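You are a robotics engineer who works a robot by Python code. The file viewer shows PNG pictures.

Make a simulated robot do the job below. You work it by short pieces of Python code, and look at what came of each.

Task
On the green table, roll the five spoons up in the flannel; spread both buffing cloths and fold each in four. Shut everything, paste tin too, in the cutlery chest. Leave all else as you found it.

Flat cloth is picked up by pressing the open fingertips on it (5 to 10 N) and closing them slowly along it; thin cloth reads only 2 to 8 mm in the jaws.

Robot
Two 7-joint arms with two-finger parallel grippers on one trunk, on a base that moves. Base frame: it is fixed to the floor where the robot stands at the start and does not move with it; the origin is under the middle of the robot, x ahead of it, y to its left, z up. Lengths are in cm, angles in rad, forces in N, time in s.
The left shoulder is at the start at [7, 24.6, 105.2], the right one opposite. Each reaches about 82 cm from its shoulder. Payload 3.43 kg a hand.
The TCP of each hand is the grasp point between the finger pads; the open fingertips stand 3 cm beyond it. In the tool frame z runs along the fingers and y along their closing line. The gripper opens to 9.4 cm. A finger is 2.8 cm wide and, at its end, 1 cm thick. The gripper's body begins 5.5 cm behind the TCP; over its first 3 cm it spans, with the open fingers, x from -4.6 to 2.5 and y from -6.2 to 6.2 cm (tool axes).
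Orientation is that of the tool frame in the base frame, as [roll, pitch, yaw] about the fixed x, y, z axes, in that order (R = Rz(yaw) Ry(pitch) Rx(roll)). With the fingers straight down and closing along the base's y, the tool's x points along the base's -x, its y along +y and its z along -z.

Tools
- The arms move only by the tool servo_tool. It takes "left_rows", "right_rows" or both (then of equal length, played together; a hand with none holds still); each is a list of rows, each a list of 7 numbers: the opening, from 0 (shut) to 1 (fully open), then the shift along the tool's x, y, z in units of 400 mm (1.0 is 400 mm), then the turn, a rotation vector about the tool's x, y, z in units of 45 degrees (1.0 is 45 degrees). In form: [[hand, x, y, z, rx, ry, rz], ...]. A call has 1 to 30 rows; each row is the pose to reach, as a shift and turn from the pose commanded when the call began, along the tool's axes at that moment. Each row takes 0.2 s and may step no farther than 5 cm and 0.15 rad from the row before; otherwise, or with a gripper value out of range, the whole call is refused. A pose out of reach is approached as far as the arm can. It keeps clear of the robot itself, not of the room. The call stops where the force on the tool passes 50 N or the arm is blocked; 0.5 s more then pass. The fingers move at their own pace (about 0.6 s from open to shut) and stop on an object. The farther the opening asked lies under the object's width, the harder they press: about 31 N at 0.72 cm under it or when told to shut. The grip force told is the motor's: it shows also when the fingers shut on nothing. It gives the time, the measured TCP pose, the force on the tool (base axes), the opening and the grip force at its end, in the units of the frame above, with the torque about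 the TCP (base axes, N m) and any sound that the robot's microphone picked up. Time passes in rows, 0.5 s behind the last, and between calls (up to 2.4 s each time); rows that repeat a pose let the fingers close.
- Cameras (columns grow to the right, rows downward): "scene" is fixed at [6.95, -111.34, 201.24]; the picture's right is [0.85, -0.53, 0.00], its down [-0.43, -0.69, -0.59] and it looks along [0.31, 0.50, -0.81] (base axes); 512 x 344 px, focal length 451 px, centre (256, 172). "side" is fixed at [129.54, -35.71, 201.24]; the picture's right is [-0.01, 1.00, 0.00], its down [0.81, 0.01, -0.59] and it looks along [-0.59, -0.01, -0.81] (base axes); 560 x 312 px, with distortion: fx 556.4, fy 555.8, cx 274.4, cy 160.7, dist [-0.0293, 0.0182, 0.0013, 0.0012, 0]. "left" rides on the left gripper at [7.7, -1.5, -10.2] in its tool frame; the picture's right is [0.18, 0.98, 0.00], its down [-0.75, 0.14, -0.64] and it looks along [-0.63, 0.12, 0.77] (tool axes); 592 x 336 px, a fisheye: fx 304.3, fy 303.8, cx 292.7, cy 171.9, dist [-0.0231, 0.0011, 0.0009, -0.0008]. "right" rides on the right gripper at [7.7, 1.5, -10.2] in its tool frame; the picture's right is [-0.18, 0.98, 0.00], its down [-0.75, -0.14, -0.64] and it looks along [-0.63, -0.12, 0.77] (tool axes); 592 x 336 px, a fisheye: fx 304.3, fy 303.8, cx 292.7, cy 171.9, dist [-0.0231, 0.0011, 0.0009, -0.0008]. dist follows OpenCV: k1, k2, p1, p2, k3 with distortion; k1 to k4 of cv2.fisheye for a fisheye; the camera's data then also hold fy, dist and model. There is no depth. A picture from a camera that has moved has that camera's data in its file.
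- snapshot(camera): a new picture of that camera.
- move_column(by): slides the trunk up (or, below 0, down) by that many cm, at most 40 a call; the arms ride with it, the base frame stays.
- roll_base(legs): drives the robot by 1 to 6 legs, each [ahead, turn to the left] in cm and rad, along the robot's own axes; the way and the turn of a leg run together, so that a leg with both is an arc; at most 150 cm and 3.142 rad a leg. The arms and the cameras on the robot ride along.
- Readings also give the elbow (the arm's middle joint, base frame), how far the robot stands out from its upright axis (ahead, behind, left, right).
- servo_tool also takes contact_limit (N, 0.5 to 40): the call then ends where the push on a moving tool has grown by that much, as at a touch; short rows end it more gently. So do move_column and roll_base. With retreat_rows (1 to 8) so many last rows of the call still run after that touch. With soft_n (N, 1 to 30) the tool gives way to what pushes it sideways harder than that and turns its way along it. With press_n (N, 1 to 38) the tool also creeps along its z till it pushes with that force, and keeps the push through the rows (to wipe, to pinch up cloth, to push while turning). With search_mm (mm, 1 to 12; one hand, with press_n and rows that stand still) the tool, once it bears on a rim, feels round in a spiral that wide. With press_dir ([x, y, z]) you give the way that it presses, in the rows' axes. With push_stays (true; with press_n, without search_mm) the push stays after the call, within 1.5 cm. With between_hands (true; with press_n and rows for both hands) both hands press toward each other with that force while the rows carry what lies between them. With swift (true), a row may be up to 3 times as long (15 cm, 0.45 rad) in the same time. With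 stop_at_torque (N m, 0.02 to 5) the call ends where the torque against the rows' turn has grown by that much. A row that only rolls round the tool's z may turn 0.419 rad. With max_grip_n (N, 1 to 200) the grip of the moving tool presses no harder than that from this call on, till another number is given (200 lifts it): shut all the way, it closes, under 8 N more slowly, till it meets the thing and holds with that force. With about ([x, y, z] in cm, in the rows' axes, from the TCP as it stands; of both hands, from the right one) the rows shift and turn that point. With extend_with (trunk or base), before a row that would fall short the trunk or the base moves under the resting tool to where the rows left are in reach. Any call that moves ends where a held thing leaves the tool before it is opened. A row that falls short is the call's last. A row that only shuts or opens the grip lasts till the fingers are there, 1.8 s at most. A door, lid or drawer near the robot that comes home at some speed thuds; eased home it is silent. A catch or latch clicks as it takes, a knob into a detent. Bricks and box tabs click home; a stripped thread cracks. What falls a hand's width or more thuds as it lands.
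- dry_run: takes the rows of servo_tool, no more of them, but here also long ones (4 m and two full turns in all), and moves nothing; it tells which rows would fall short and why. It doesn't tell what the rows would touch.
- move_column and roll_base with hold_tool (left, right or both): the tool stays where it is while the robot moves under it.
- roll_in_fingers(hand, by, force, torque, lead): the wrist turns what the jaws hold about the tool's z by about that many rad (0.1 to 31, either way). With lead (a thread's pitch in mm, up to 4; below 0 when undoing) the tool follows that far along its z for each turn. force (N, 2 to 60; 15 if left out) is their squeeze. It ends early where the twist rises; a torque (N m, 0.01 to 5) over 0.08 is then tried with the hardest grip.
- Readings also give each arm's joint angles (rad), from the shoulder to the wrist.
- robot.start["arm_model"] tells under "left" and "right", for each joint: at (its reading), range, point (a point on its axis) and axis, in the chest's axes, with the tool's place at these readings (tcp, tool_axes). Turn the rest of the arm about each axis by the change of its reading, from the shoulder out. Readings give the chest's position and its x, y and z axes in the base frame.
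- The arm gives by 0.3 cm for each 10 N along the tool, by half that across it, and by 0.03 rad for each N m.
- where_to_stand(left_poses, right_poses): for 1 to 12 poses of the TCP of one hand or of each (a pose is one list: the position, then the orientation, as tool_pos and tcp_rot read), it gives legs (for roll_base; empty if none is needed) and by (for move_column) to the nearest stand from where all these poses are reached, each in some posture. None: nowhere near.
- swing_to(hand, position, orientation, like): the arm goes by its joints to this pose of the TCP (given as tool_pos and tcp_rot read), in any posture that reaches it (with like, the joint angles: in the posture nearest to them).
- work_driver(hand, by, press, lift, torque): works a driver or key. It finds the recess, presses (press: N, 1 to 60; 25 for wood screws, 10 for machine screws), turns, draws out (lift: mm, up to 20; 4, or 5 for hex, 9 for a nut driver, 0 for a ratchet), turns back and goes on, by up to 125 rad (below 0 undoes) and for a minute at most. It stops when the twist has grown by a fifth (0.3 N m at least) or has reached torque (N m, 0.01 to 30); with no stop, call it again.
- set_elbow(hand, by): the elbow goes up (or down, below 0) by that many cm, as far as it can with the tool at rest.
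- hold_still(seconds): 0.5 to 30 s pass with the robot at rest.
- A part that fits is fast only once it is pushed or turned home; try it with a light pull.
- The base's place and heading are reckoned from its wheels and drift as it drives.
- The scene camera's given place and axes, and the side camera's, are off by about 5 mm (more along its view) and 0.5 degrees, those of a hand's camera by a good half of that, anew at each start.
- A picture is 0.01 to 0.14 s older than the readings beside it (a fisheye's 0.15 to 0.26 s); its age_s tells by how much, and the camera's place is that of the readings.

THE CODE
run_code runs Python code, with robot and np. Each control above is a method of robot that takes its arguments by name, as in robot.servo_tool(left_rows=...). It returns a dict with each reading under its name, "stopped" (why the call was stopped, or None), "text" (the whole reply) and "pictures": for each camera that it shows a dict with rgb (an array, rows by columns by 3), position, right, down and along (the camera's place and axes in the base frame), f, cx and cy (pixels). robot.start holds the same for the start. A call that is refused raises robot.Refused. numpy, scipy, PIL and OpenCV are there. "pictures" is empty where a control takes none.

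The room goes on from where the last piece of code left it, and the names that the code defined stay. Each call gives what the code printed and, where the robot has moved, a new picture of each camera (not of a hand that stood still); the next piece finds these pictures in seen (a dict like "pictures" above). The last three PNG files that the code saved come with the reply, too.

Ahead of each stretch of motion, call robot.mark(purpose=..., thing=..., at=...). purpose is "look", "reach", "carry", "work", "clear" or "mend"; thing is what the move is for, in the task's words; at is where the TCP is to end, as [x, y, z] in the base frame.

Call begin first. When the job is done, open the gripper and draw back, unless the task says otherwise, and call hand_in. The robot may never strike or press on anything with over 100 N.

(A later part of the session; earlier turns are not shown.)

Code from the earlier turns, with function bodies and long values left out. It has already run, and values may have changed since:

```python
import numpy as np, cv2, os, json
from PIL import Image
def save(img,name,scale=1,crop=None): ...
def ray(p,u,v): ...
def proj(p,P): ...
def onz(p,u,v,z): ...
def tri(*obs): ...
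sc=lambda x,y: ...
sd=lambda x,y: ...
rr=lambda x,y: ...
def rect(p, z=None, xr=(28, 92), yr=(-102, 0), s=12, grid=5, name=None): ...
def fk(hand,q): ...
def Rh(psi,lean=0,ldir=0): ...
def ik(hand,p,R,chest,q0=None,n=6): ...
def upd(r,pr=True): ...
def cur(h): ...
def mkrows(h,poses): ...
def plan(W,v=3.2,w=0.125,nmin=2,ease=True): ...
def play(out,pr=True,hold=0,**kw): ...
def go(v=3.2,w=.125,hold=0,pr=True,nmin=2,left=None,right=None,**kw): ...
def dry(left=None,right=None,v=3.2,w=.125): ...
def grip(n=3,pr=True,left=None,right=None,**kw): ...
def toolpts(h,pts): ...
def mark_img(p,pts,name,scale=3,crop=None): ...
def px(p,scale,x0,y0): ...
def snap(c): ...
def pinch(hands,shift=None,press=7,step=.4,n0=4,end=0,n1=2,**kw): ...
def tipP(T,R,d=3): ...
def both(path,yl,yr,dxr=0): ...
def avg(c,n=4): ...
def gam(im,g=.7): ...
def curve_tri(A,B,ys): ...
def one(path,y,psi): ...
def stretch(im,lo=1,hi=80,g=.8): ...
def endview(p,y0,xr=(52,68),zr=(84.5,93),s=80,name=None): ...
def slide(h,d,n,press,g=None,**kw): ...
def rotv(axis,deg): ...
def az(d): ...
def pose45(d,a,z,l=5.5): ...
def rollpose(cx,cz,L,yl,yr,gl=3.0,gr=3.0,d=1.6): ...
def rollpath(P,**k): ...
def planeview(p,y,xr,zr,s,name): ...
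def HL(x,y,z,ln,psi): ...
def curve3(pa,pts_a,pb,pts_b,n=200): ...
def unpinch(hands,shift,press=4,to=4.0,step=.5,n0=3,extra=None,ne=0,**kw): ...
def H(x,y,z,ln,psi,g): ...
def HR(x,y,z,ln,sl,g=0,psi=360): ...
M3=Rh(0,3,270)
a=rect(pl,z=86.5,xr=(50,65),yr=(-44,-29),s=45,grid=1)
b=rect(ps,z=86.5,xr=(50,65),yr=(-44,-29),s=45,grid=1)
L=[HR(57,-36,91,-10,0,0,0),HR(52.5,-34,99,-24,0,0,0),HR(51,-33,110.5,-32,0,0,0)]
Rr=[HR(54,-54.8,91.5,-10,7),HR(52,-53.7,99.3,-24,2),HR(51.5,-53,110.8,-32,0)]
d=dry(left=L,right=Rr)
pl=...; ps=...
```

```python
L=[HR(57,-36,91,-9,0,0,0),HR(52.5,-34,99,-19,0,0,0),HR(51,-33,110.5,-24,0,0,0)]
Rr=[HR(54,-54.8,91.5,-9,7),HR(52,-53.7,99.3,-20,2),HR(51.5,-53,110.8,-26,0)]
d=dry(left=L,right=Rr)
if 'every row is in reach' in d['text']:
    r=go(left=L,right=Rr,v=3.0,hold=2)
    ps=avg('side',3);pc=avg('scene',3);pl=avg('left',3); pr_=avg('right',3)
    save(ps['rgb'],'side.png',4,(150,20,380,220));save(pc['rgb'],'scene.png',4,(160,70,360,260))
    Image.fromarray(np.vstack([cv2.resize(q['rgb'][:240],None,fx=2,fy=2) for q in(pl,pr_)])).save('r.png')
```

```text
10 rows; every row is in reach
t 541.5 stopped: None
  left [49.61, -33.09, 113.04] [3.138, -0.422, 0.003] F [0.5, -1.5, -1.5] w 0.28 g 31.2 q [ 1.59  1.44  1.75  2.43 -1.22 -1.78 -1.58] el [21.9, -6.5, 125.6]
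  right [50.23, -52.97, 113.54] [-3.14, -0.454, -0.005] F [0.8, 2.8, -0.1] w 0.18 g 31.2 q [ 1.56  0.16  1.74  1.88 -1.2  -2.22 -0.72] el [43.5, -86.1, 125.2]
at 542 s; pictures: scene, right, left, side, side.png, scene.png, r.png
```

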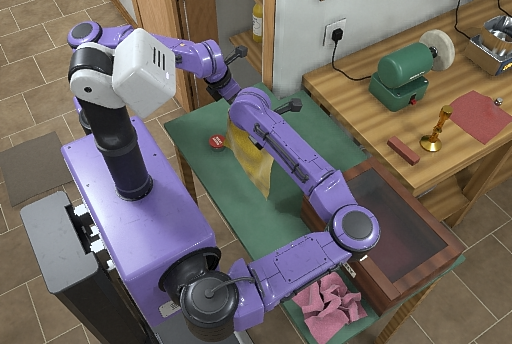

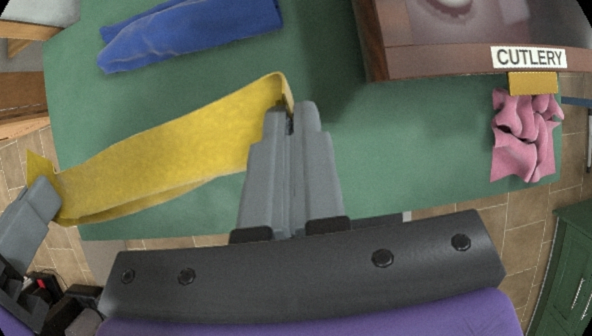

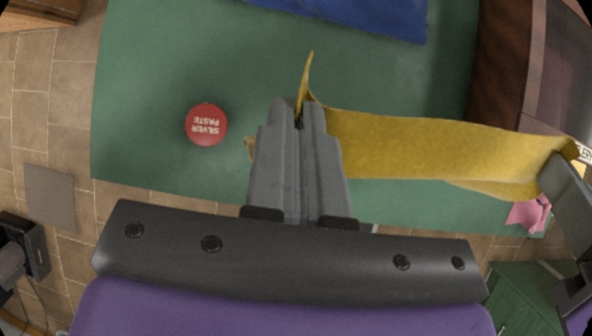

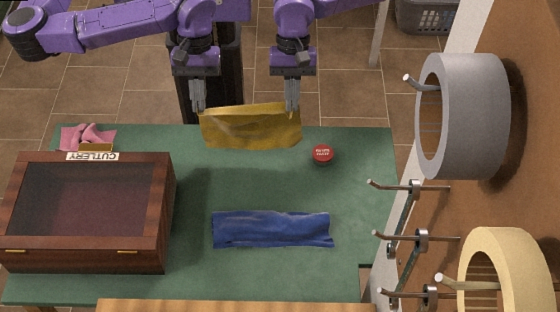

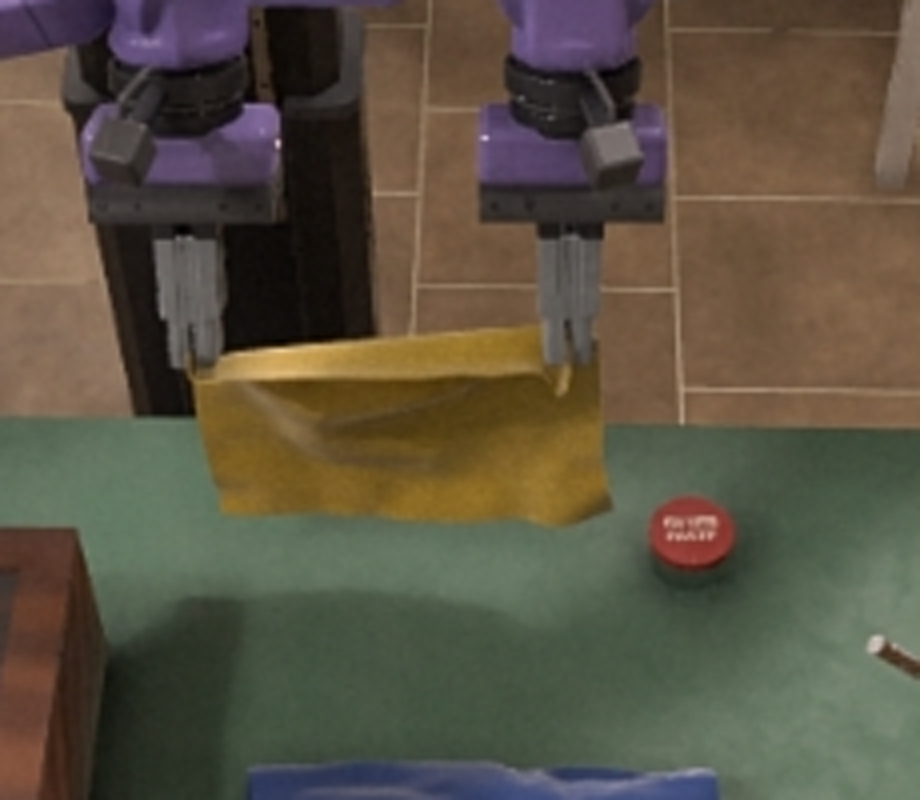

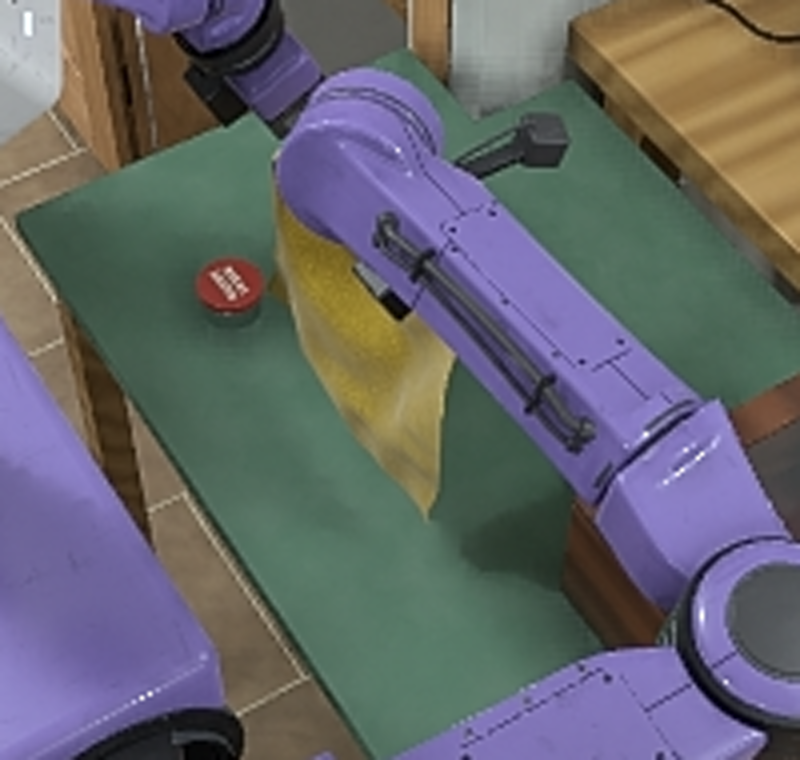

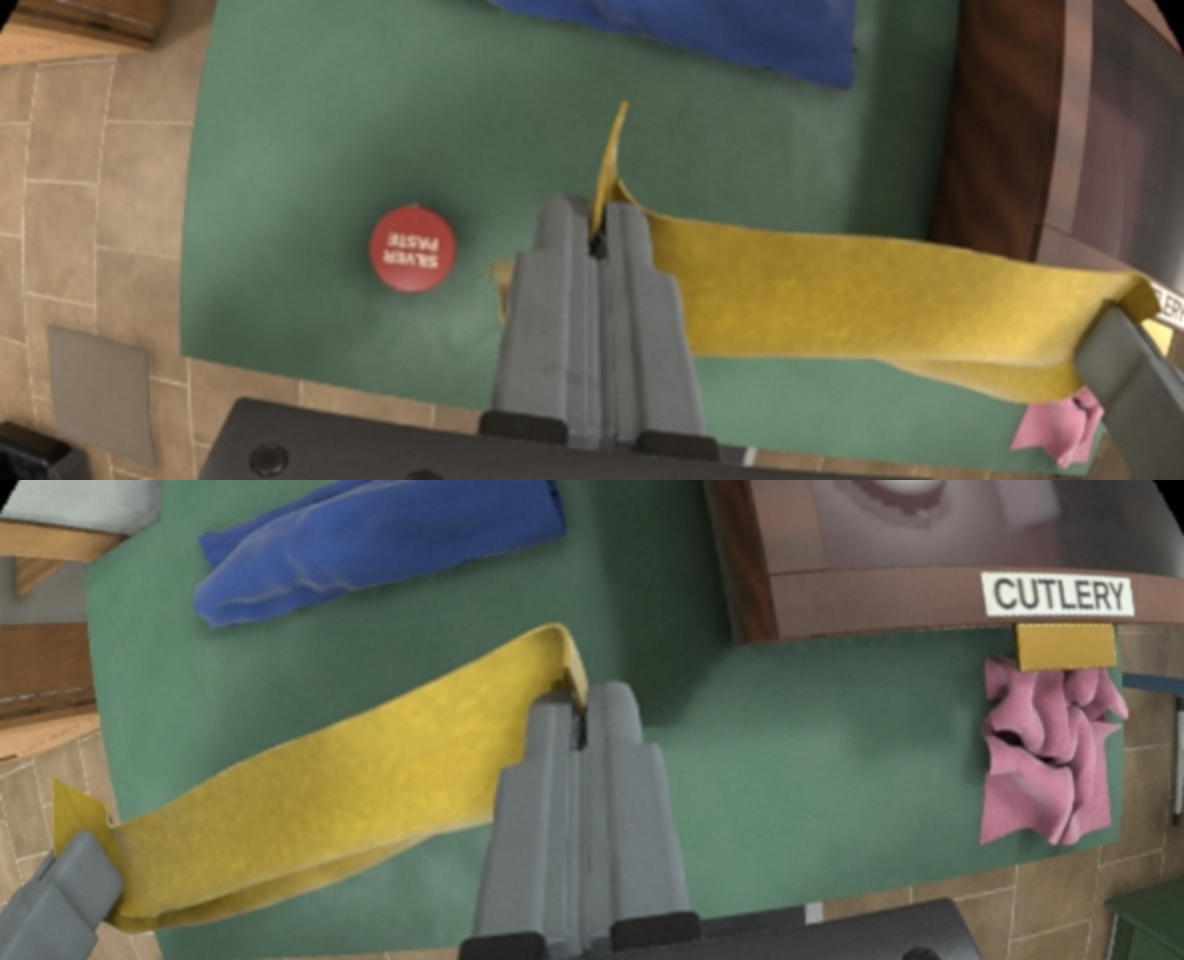

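```python
s=px(ps,4,150,20);c=px(pc,4,160,70)
print('BR',tri(s(225,513),c(428,520)))
print('BL',tri(s(610,510),c(271,292)), tri(s(610,510),(pl,246,132)))
print('top L tip',tri(s(563,393),(pl,312,51),(pr_,27,150)))
print('top R hem',tri((pr_,279,72),(pl,568,136)))
for a,b in [((660,217),(125,823-480)),]:
    print('hem at L',tri((pl,a[0]/2,a[1]/2),(pr_,b[0]/2,b[1]/2)))
for h in('left','right'):
    p,R=cur(h);print(h,p+3*R[:,2])
```

```text
BR (array([ 46.36, -53.87,  91.5 ]), [0.06, 0.06])
BL (array([ 46.82, -30.2 ,  92.71]), [0.09, 0.09]) (array([ 47.41, -30.08,  93.58]), [0.09, 0.09])
top L tip (array([ 54.1 , -33.38, 112.08]), [0.22, 0.37, 0.24])
top R hem (array([ 54.33, -52.84, 111.82]), [0.19, 0.19])
hem at L (array([ 51.73, -34.94, 109.84]), [0.21, 0.21])
left [ 50.83877632 -33.09709165 110.30320288]
right [ 51.54569727 -52.97180052 110.8439033 ]
at 542 s; pictures: none, as the robot has not moved
```

```python
robot.mark(purpose='work',thing='yellow buffing cloth',at=[47.5,-33.8,97.5])
P=[(55,102.5,-16),(61.5,97,-12),(67,99.5,-24),(70.5,108.5,-40),(65,104.5,-36),(56.5,99,-28),(48.5,95,-22)]
L=[HR(x,-33.8,z-.7,ln,0,0,0) for x,z,ln in P]
Rr=[HR(x+.3,-53.5,z,ln,0) for x,z,ln in P]
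d=dry(left=L,right=Rr)
if 'every row is in reach' in d['text']:
    r=go(left=L,right=Rr,v=3.0,hold=2)
    ps=avg('side',3);pc=avg('scene',3);pl=avg('left',3); pr_=avg('right',3)
    rect(ps,z=86.25,xr=(36,70),yr=(-62,-26),s=24,grid=2,name='s.png')
    save(pc['rgb'],'scene.png',4,(160,70,360,260))
    Image.fromarray(np.vstack([cv2.resize(q['rgb'][:240],None,fx=2,fy=2) for q in(pl,pr_)])).save('r.png')
```

```text
20 rows; every row is in reach
t 546.6 stopped: None
  left [47.44, -33.74, 97.13] [-3.142, -0.386, 0.003] F [0.7, -0.9, -1.3] w 0.25 g 31.1 q [ 1.24  1.42  1.52  2.44 -1.85 -1.42 -1.56] el [22.0, -6.6, 122.4]
  right [47.72, -53.54, 97.76] [-3.14, -0.379, 0.003] F [0.8, 2.2, 0.3] w 0.18 g 30.8 q [ 1.18  0.2   1.61  1.9  -1.63 -2.07 -0.81] el [41.2, -87.1, 113.9]
at 547 s; pictures: scene, right, left, side, s.png, scene.png, r.png
```

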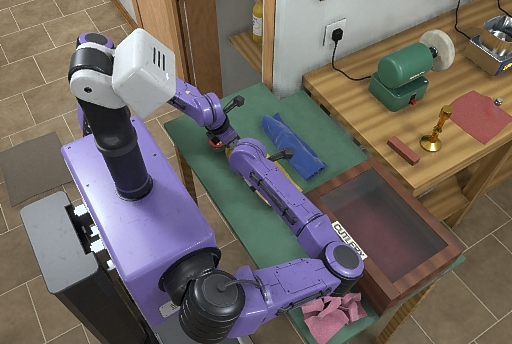

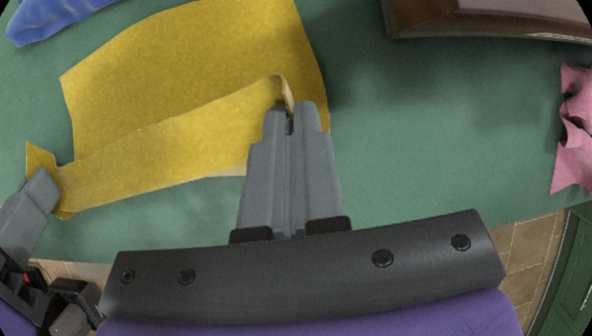

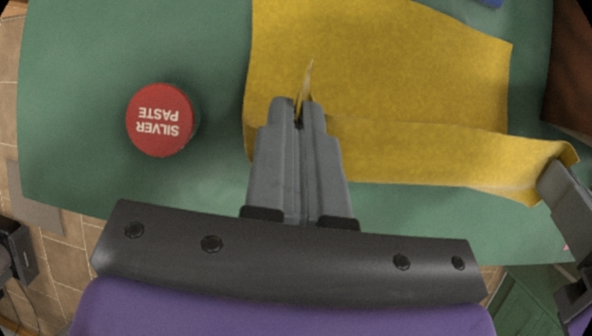

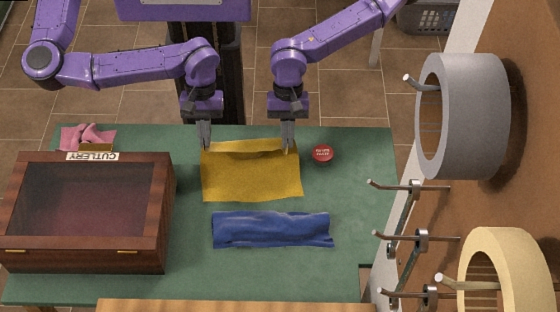

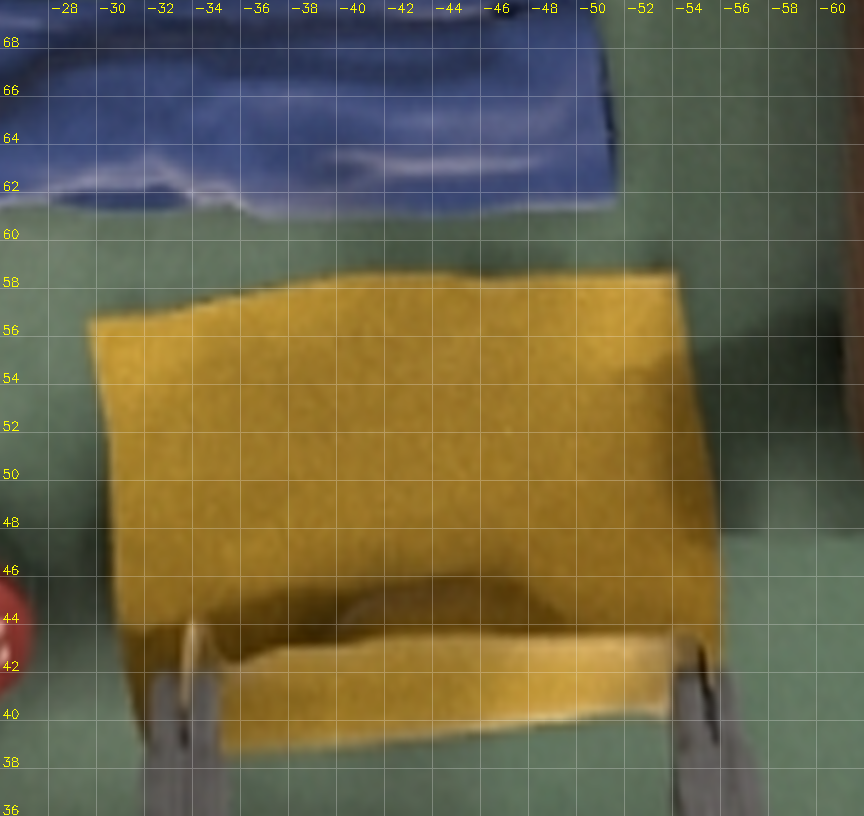

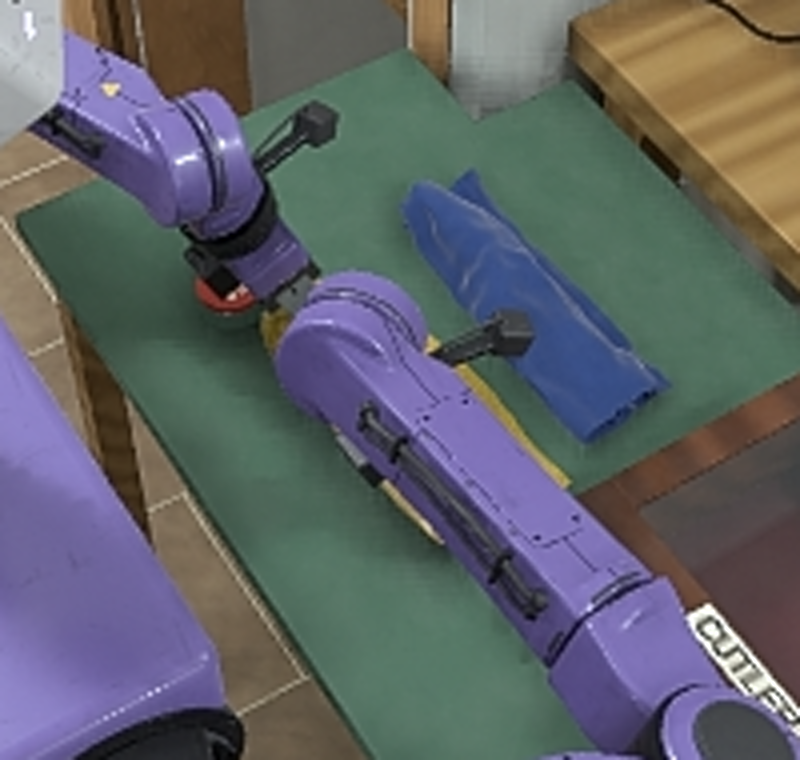

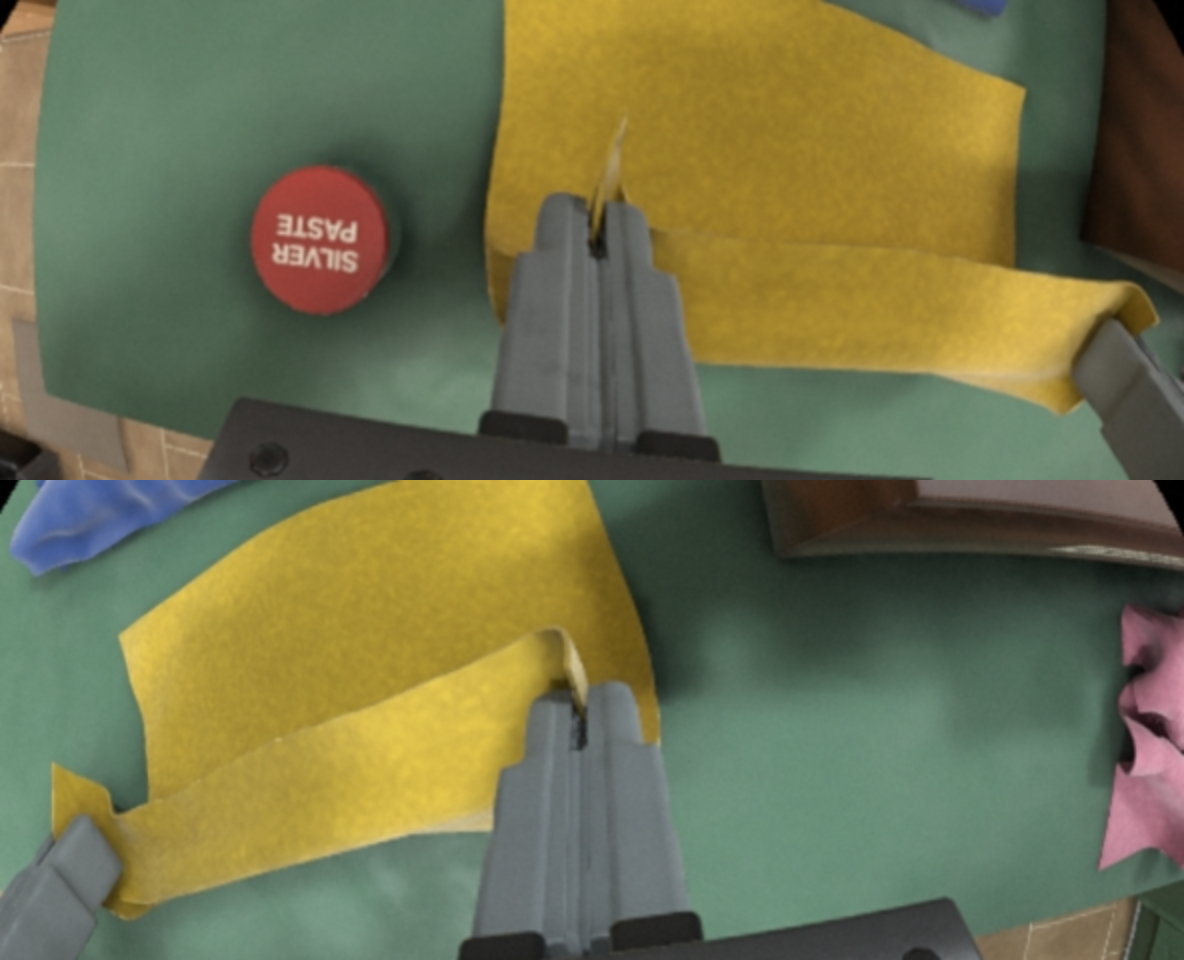

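```python
robot.mark(purpose='work',thing='yellow buffing cloth',at=[54.4,-32.3,90.3])
L=[HR(51,-33.3,92.8,-15,0,0,0),HR(53.3,-32.7,90.2,-7,0,0,0),HR(54.4,-32.3,87.2,0,0,0,0)]
Rr=[HR(52,-53,93.4,-15,0),HR(54.8,-52.4,90.5,-7,0),HR(56.2,-52.0,87.2,0,0)]
d=dry(left=L,right=Rr)
if 'every row is in reach' in d['text']:
    r=go(left=L,right=Rr,v=2.0,hold=2)
    ps=avg('side',3);pc=avg('scene',3);pl=avg('left',3); pr_=avg('right',3)
    rect(ps,z=86.4,xr=(40,66),yr=(-60,-26),s=26,grid=2,name='s.png')
    save(pc['rgb'],'scene.png',4,(200,110,330,230))
    Image.fromarray(np.vstack([cv2.resize(q['rgb'][:260],None,fx=2,fy=2) for q in(pl,pr_)])).save('r.png')
```

```text
6 rows; every row is in reach
t 548.7 stopped: None
  left [54.38, -32.34, 90.13] [-3.135, 0.002, -0.002] F [0.1, -2.2, 0.4] w 0.28 g 30.7 q [ 1.22  1.07  1.53  1.84 -1.39 -1.54 -1.87] el [30.6, -10.9, 119.2]
  right [56.23, -52.06, 90.22] [3.14, 0.0, -0.002] F [-0.5, 2.8, 0.0] w 0.18 g 31.1 q [ 1.09  0.01  1.73  1.2  -1.48 -1.86 -1.39] el [40.41, -81.5, 111.9]
at 549 s; pictures: scene, right, left, side, s.png, scene.png, r.png
```

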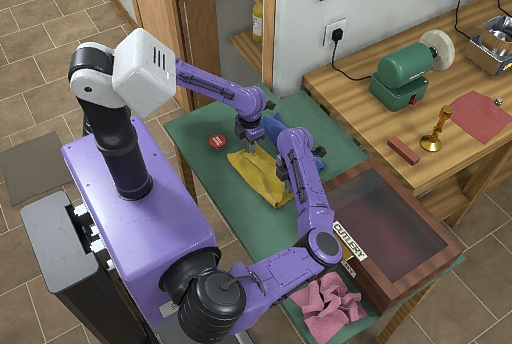

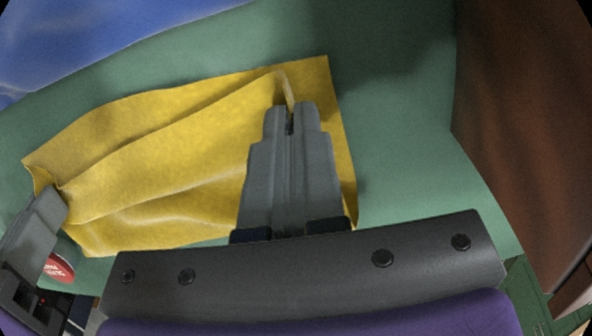

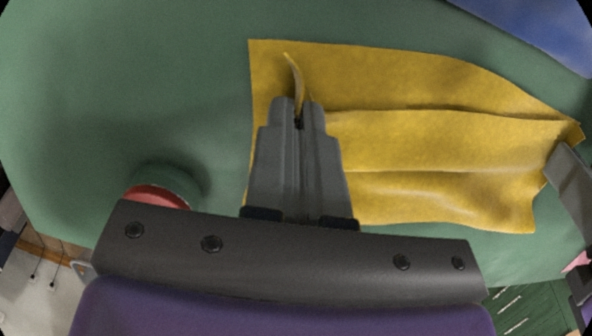

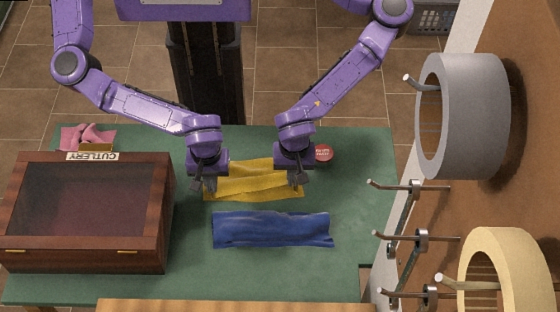

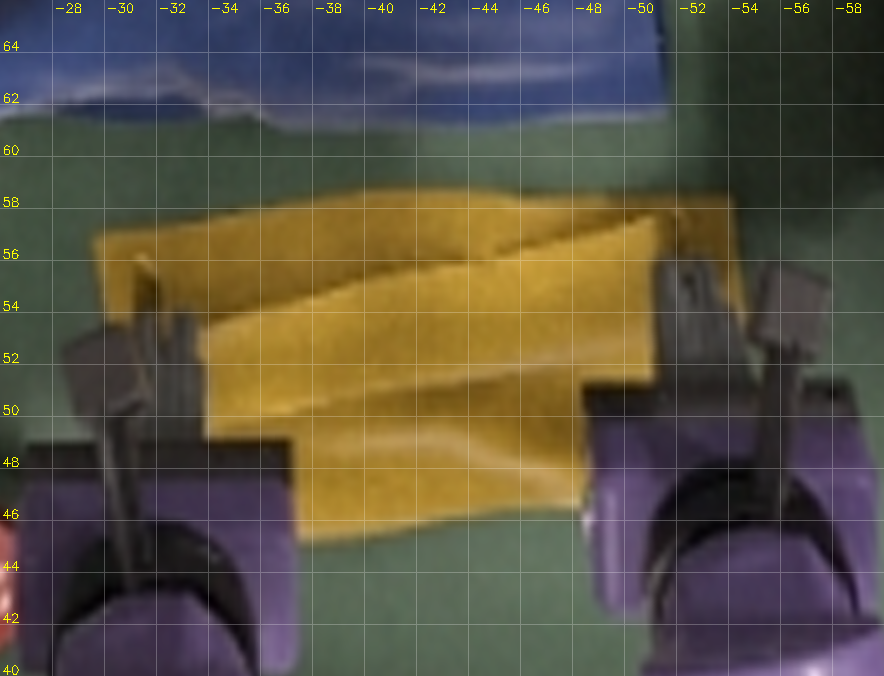

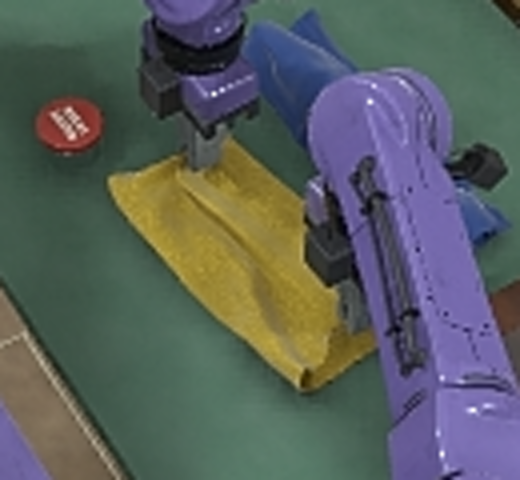

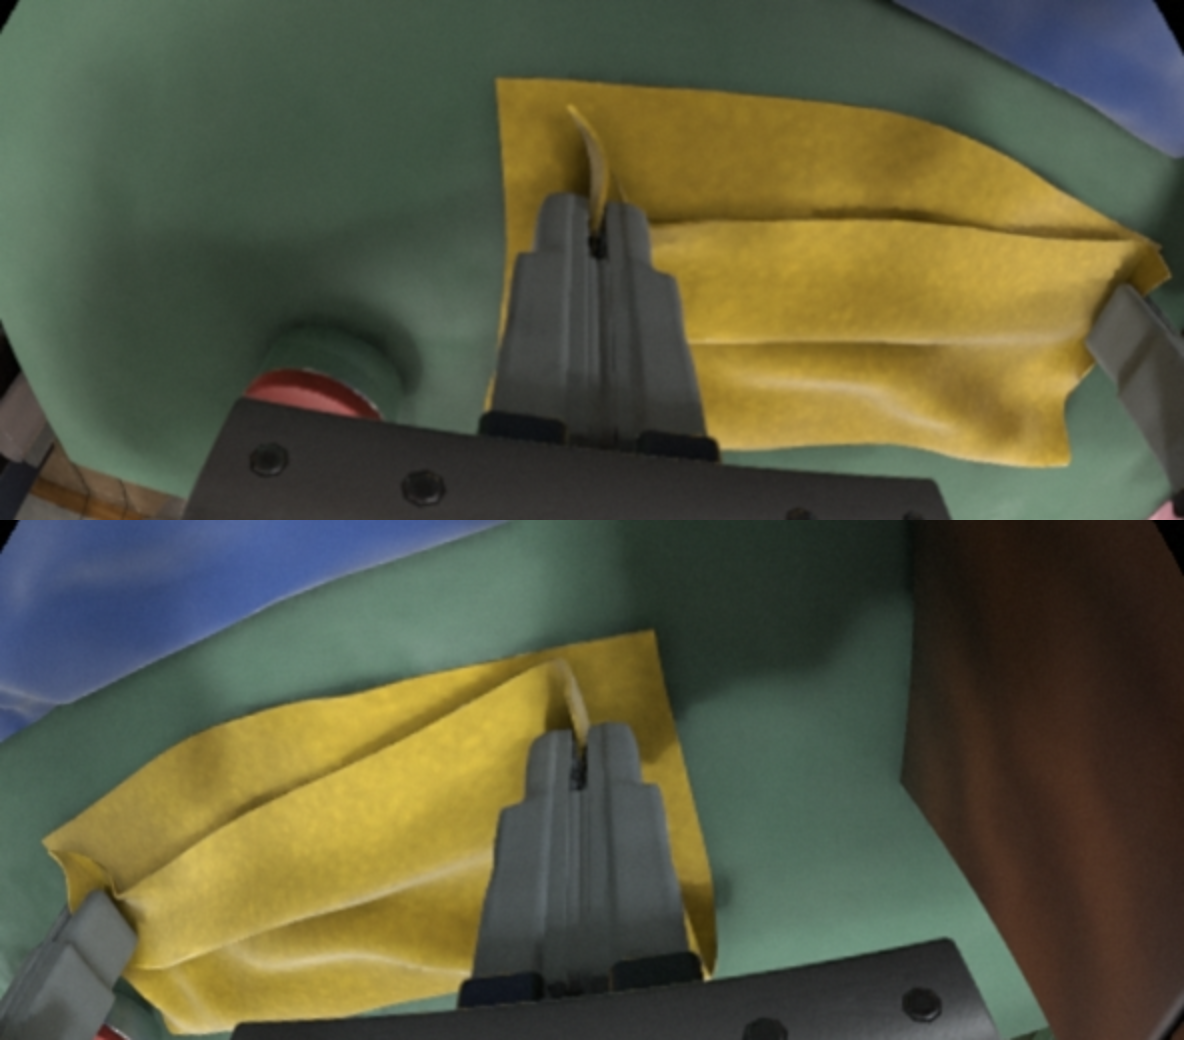

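```python
L=[HR(56.9,-32.0,87.0,0,0,0,0)]
Rr=[HR(57.4,-51.8,87.0,0,0)]
r=go(left=L,right=Rr,v=1.0,hold=1)
ps=avg('side',3);pc=avg('scene',3);pl=avg('left',3); pr_=avg('right',3)
rect(ps,z=86.4,xr=(40,66),yr=(-60,-26),s=26,grid=2,name='s.png')
save(pc['rgb'],'scene.png',5,(200,120,330,220))
Image.fromarray(np.vstack([cv2.resize(q['rgb'][:260],None,fx=2,fy=2) for q in(pl,pr_)])).save('r.png')
```

```text
t 550.3 stopped: None
  left [56.86, -31.97, 90.05] [3.14, 0.005, 0.0] F [-0.2, -2.1, 0.1] w 0.25 g 31.4 q [ 1.24  1.01  1.54  1.74 -1.35 -1.54 -1.93] el [31.9, -11.9, 119.0]
  right [57.37, -51.73, 90.02] [3.138, 0.0, -0.004] F [-0.4, 2.2, 0.2] w 0.18 g 31.1 q [ 1.09 -0.03  1.75  1.13 -1.5  -1.85 -1.44] el [40.3, -80.5, 112.0]
at 550 s; pictures: scene, right, left, side, s.png, scene.png, r.png
```

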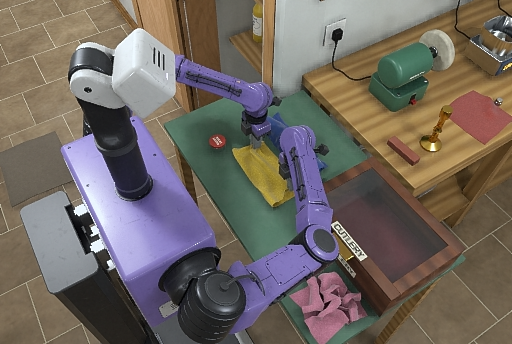

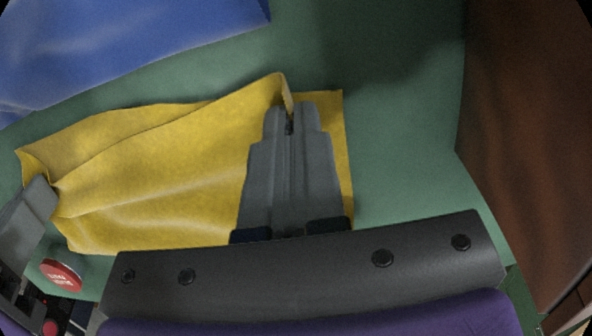

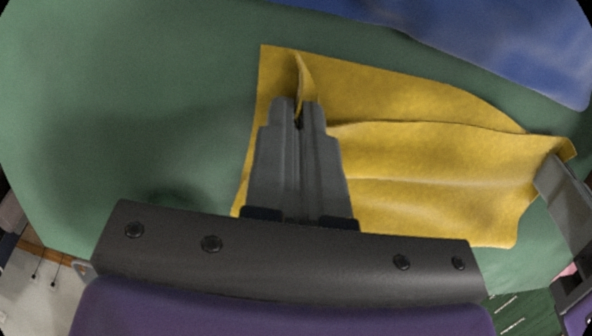

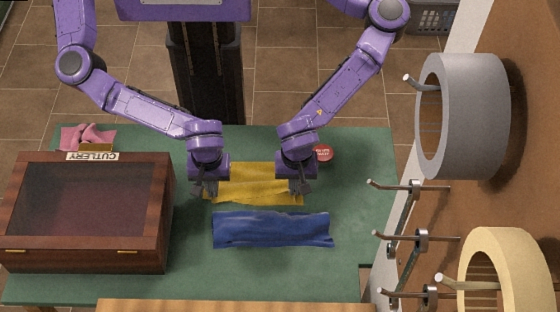

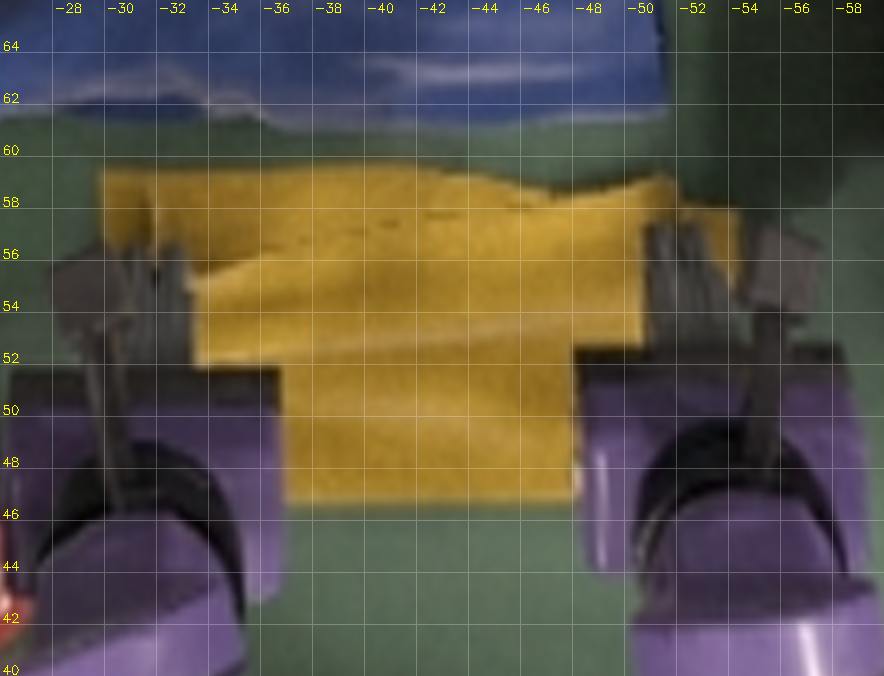

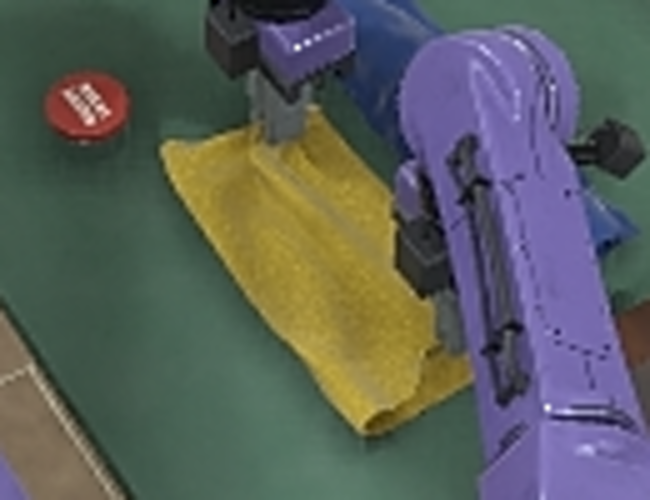

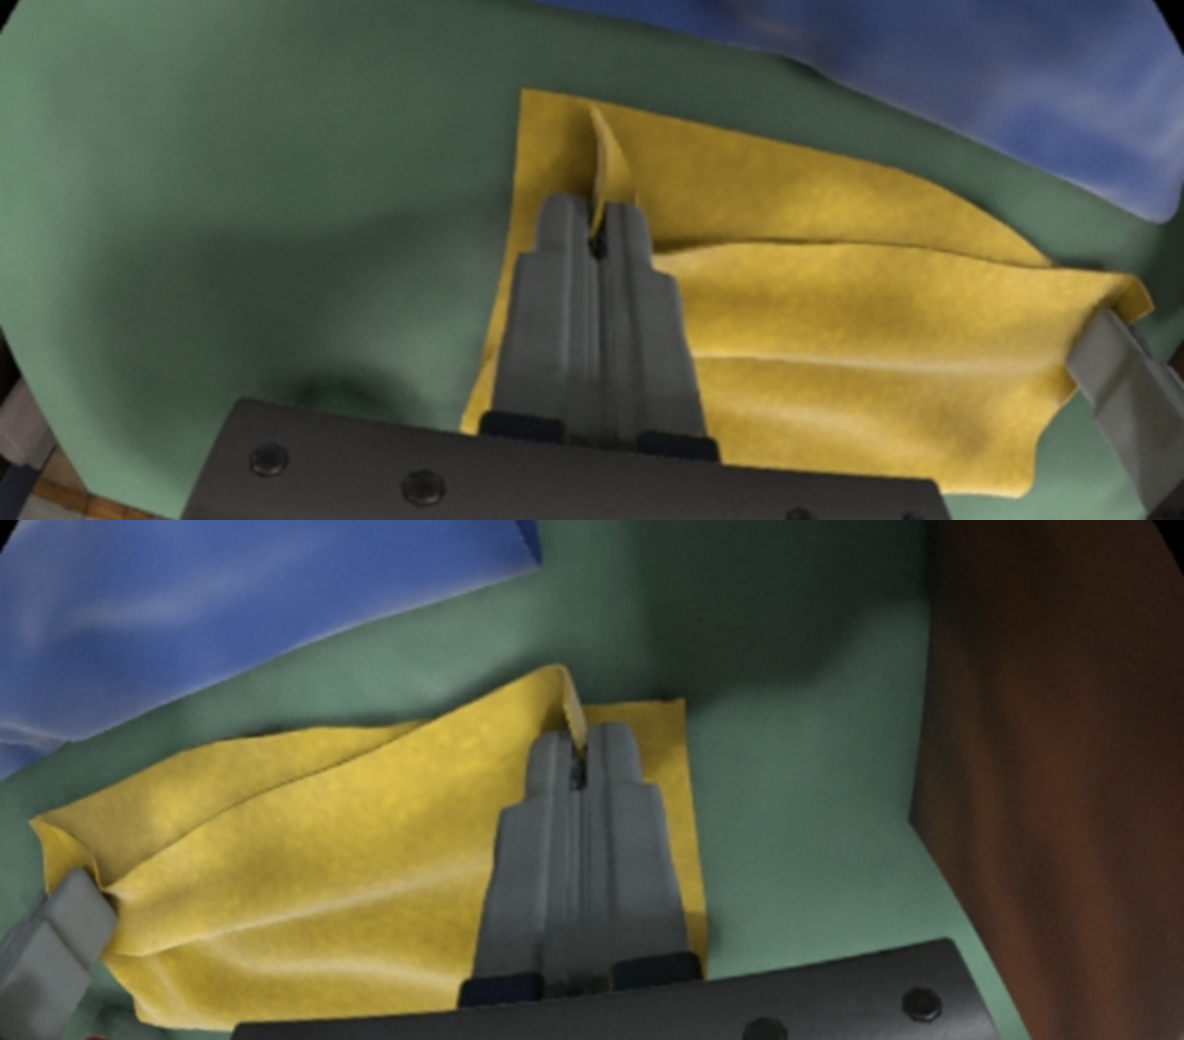

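```python
robot.mark(purpose='clear',thing='yellow buffing cloth',at=[53.6,-51,95])
L=[HR(56.9,-31.2,86.7,0,0,1.8,0),HR(56.9,-30.0,86.6,0,0,4.0,0),HR(56.9,-27.8,86.6,0,0,4.0,0),HR(56.5,-27.6,90,0,0,4.0,0)]
Rr=[HR(57.4,-52.5,86.8,0,3,1.8),HR(57.4,-53.6,86.9,0,7,4.0),HR(57.4,-55.6,86.95,0,9,4.0),HR(57,-55.4,90.5,0,9,4.0)]
d=dry(left=L,right=Rr)
if 'every row is in reach' in d['text']:
    r=go(left=L,right=Rr,v=1.0,pr=False)
    L=[HR(55.5,-32,92.5,0,0,3.6,0),HR(54.3,-42,93,0,0,3.3,0),HR(53.6,-51,92,0,0,3.3,0)]
    Rr=[HR(52,-57,97,0,5,3.6,350),HR(45,-68,101,0,0,3.4,325),HR(41,-80,102,0,0,3.4,295)]
    d=dry(left=L,right=Rr)
    if 'every row is in reach' in d['text']:
        r=go(left=L,right=Rr,v=3.2,hold=1)
    ps=avg('side',3);pc=avg('scene',3);pl=avg('left',3); pr_=avg('right',3)
    rect(ps,z=86.4,xr=(40,66),yr=(-60,-26),s=26,grid=2,name='s.png')
    rect(pl,z=86.4,xr=(44,64),yr=(-58,-28),s=36,grid=1,name='r.png')
    save(pl['rgb'],'l.png',2)
```

```text
5 rows; every row is in reach
13 rows; every row is in reach
t 556.0 stopped: None
  left [53.61, -50.92, 95.1] [3.138, 0.002, 0.002] F [-0.5, 0.7, -0.1] w 3.36 g 0.1 q [ 1.36  0.61  1.51  1.81 -1.26 -1.72 -1.39] el [39.8, -20.7, 119.4]
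  right [41.0, -79.87, 105.13] [3.142, -0.007, -1.133] F [0.1, 0.6, 0.0] w 3.38 g 0.0 q [ 1.38  1.22  1.73  2.46 -0.98 -1.98 -0.13] el [26.9, -110.2, 123.0]
at 556 s; pictures: scene, right, left, side, s.png, r.png, l.png
```

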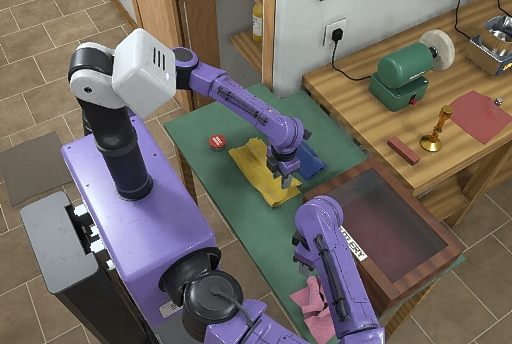

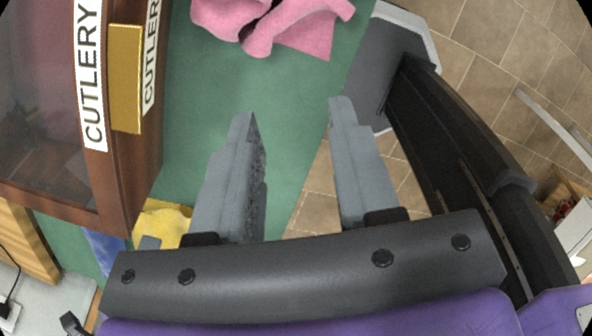

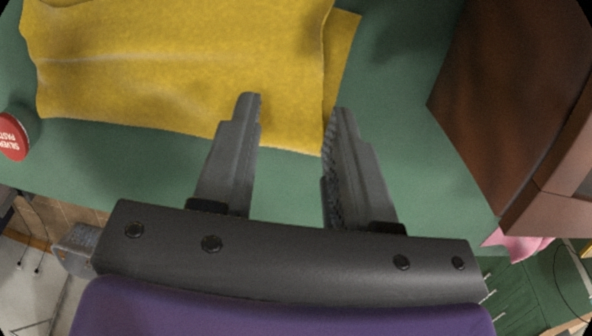

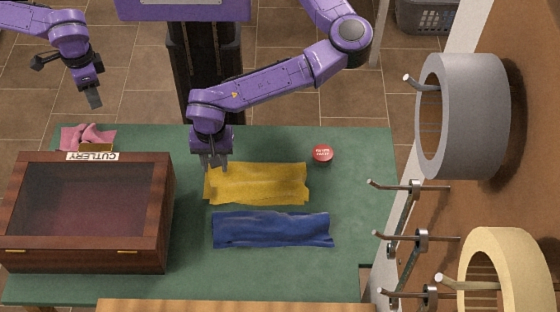

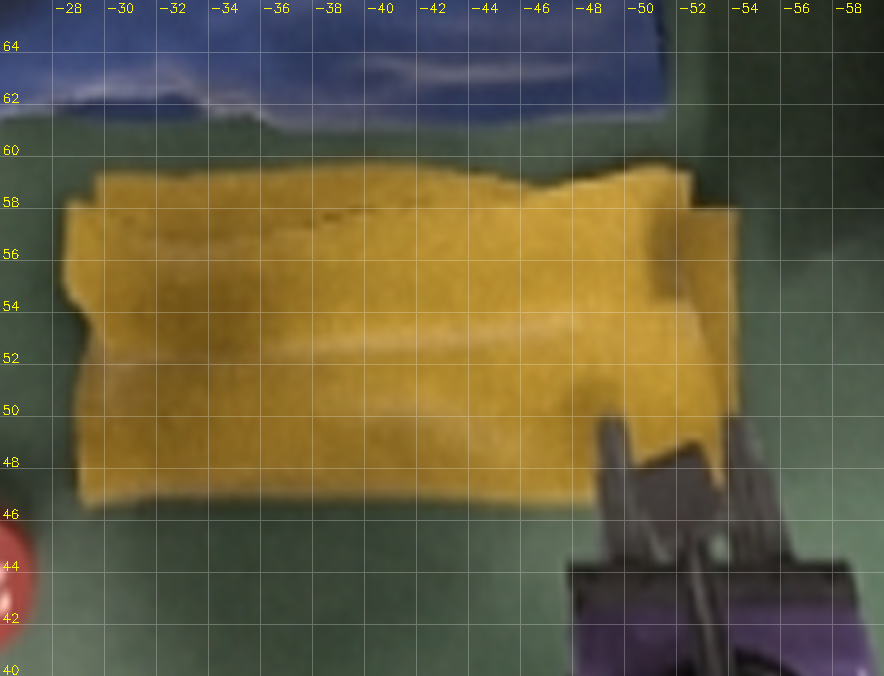

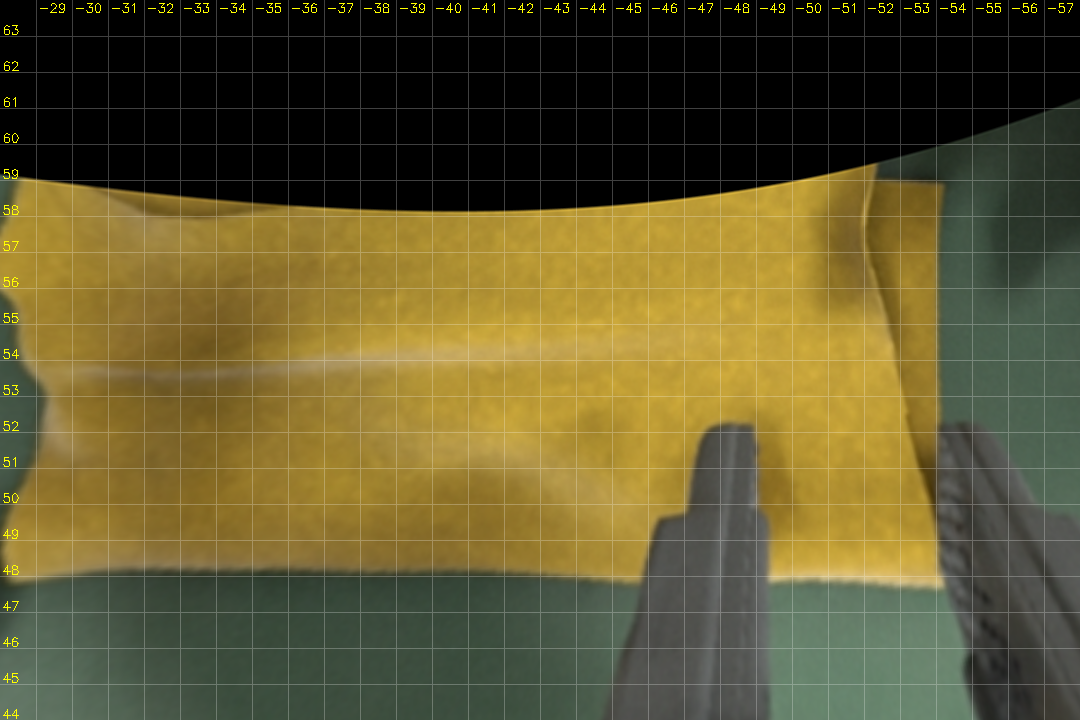

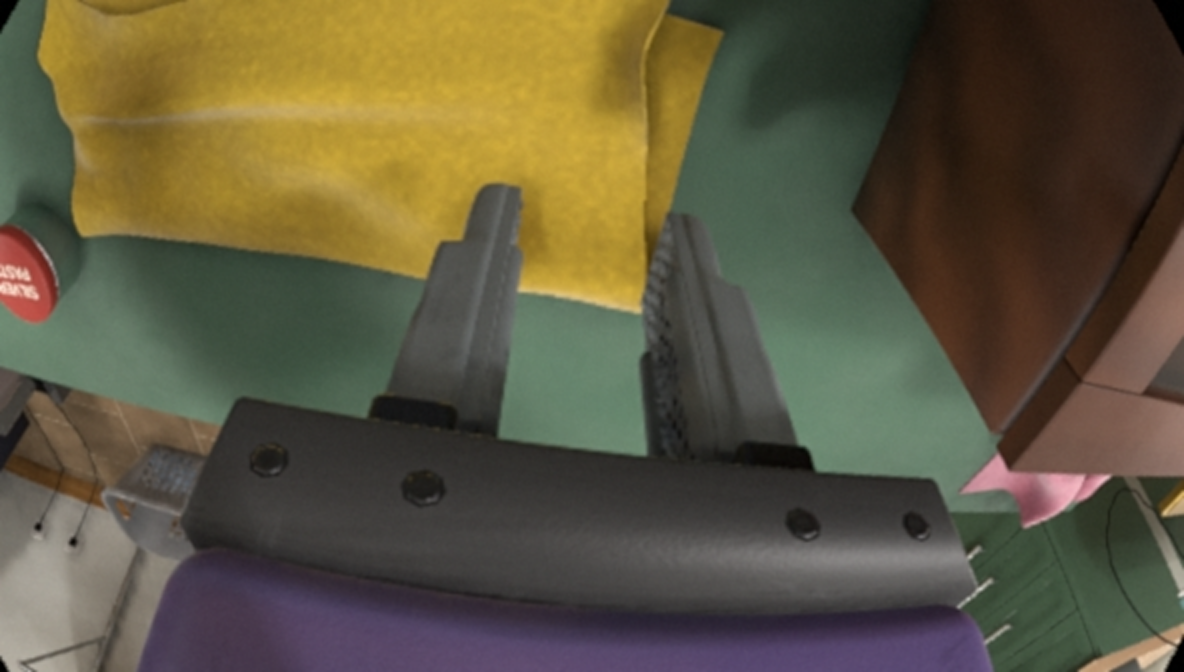

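```python
robot.mark(purpose='reach',thing='yellow buffing cloth',at=[53.5,-50.75,89.3])
r=go(left=[([53.5,-50.75,89.75],Rh(0),3.3)],v=2.0,pr=False)
r=pinch(['left'],shift={'left':[0,1.3,0]},press=8,n0=3)
pl=avg('left',3);save(pl['rgb'],'l.png',4,(160,0,480,220))
```

```text
t 560.3 stopped: None
  left [53.44, -49.64, 89.19] [3.14, -0.002, -0.002] F [0.1, -2.4, 6.9] w 0.07 g 2.1 q [ 1.25  0.62  1.46  1.76 -1.41 -1.59 -1.48] el [38.9, -20.5, 116.8]
  right [40.93, -79.93, 105.13] [3.14, -0.007, -1.133] F [0.0, 0.8, -0.3] w 3.38 g 0.0 q [ 1.38  1.21  1.73  2.46 -0.98 -1.98 -0.13] el [26.9, -110.2, 123.0]
at 560 s; pictures: scene, left, side, l.png
```

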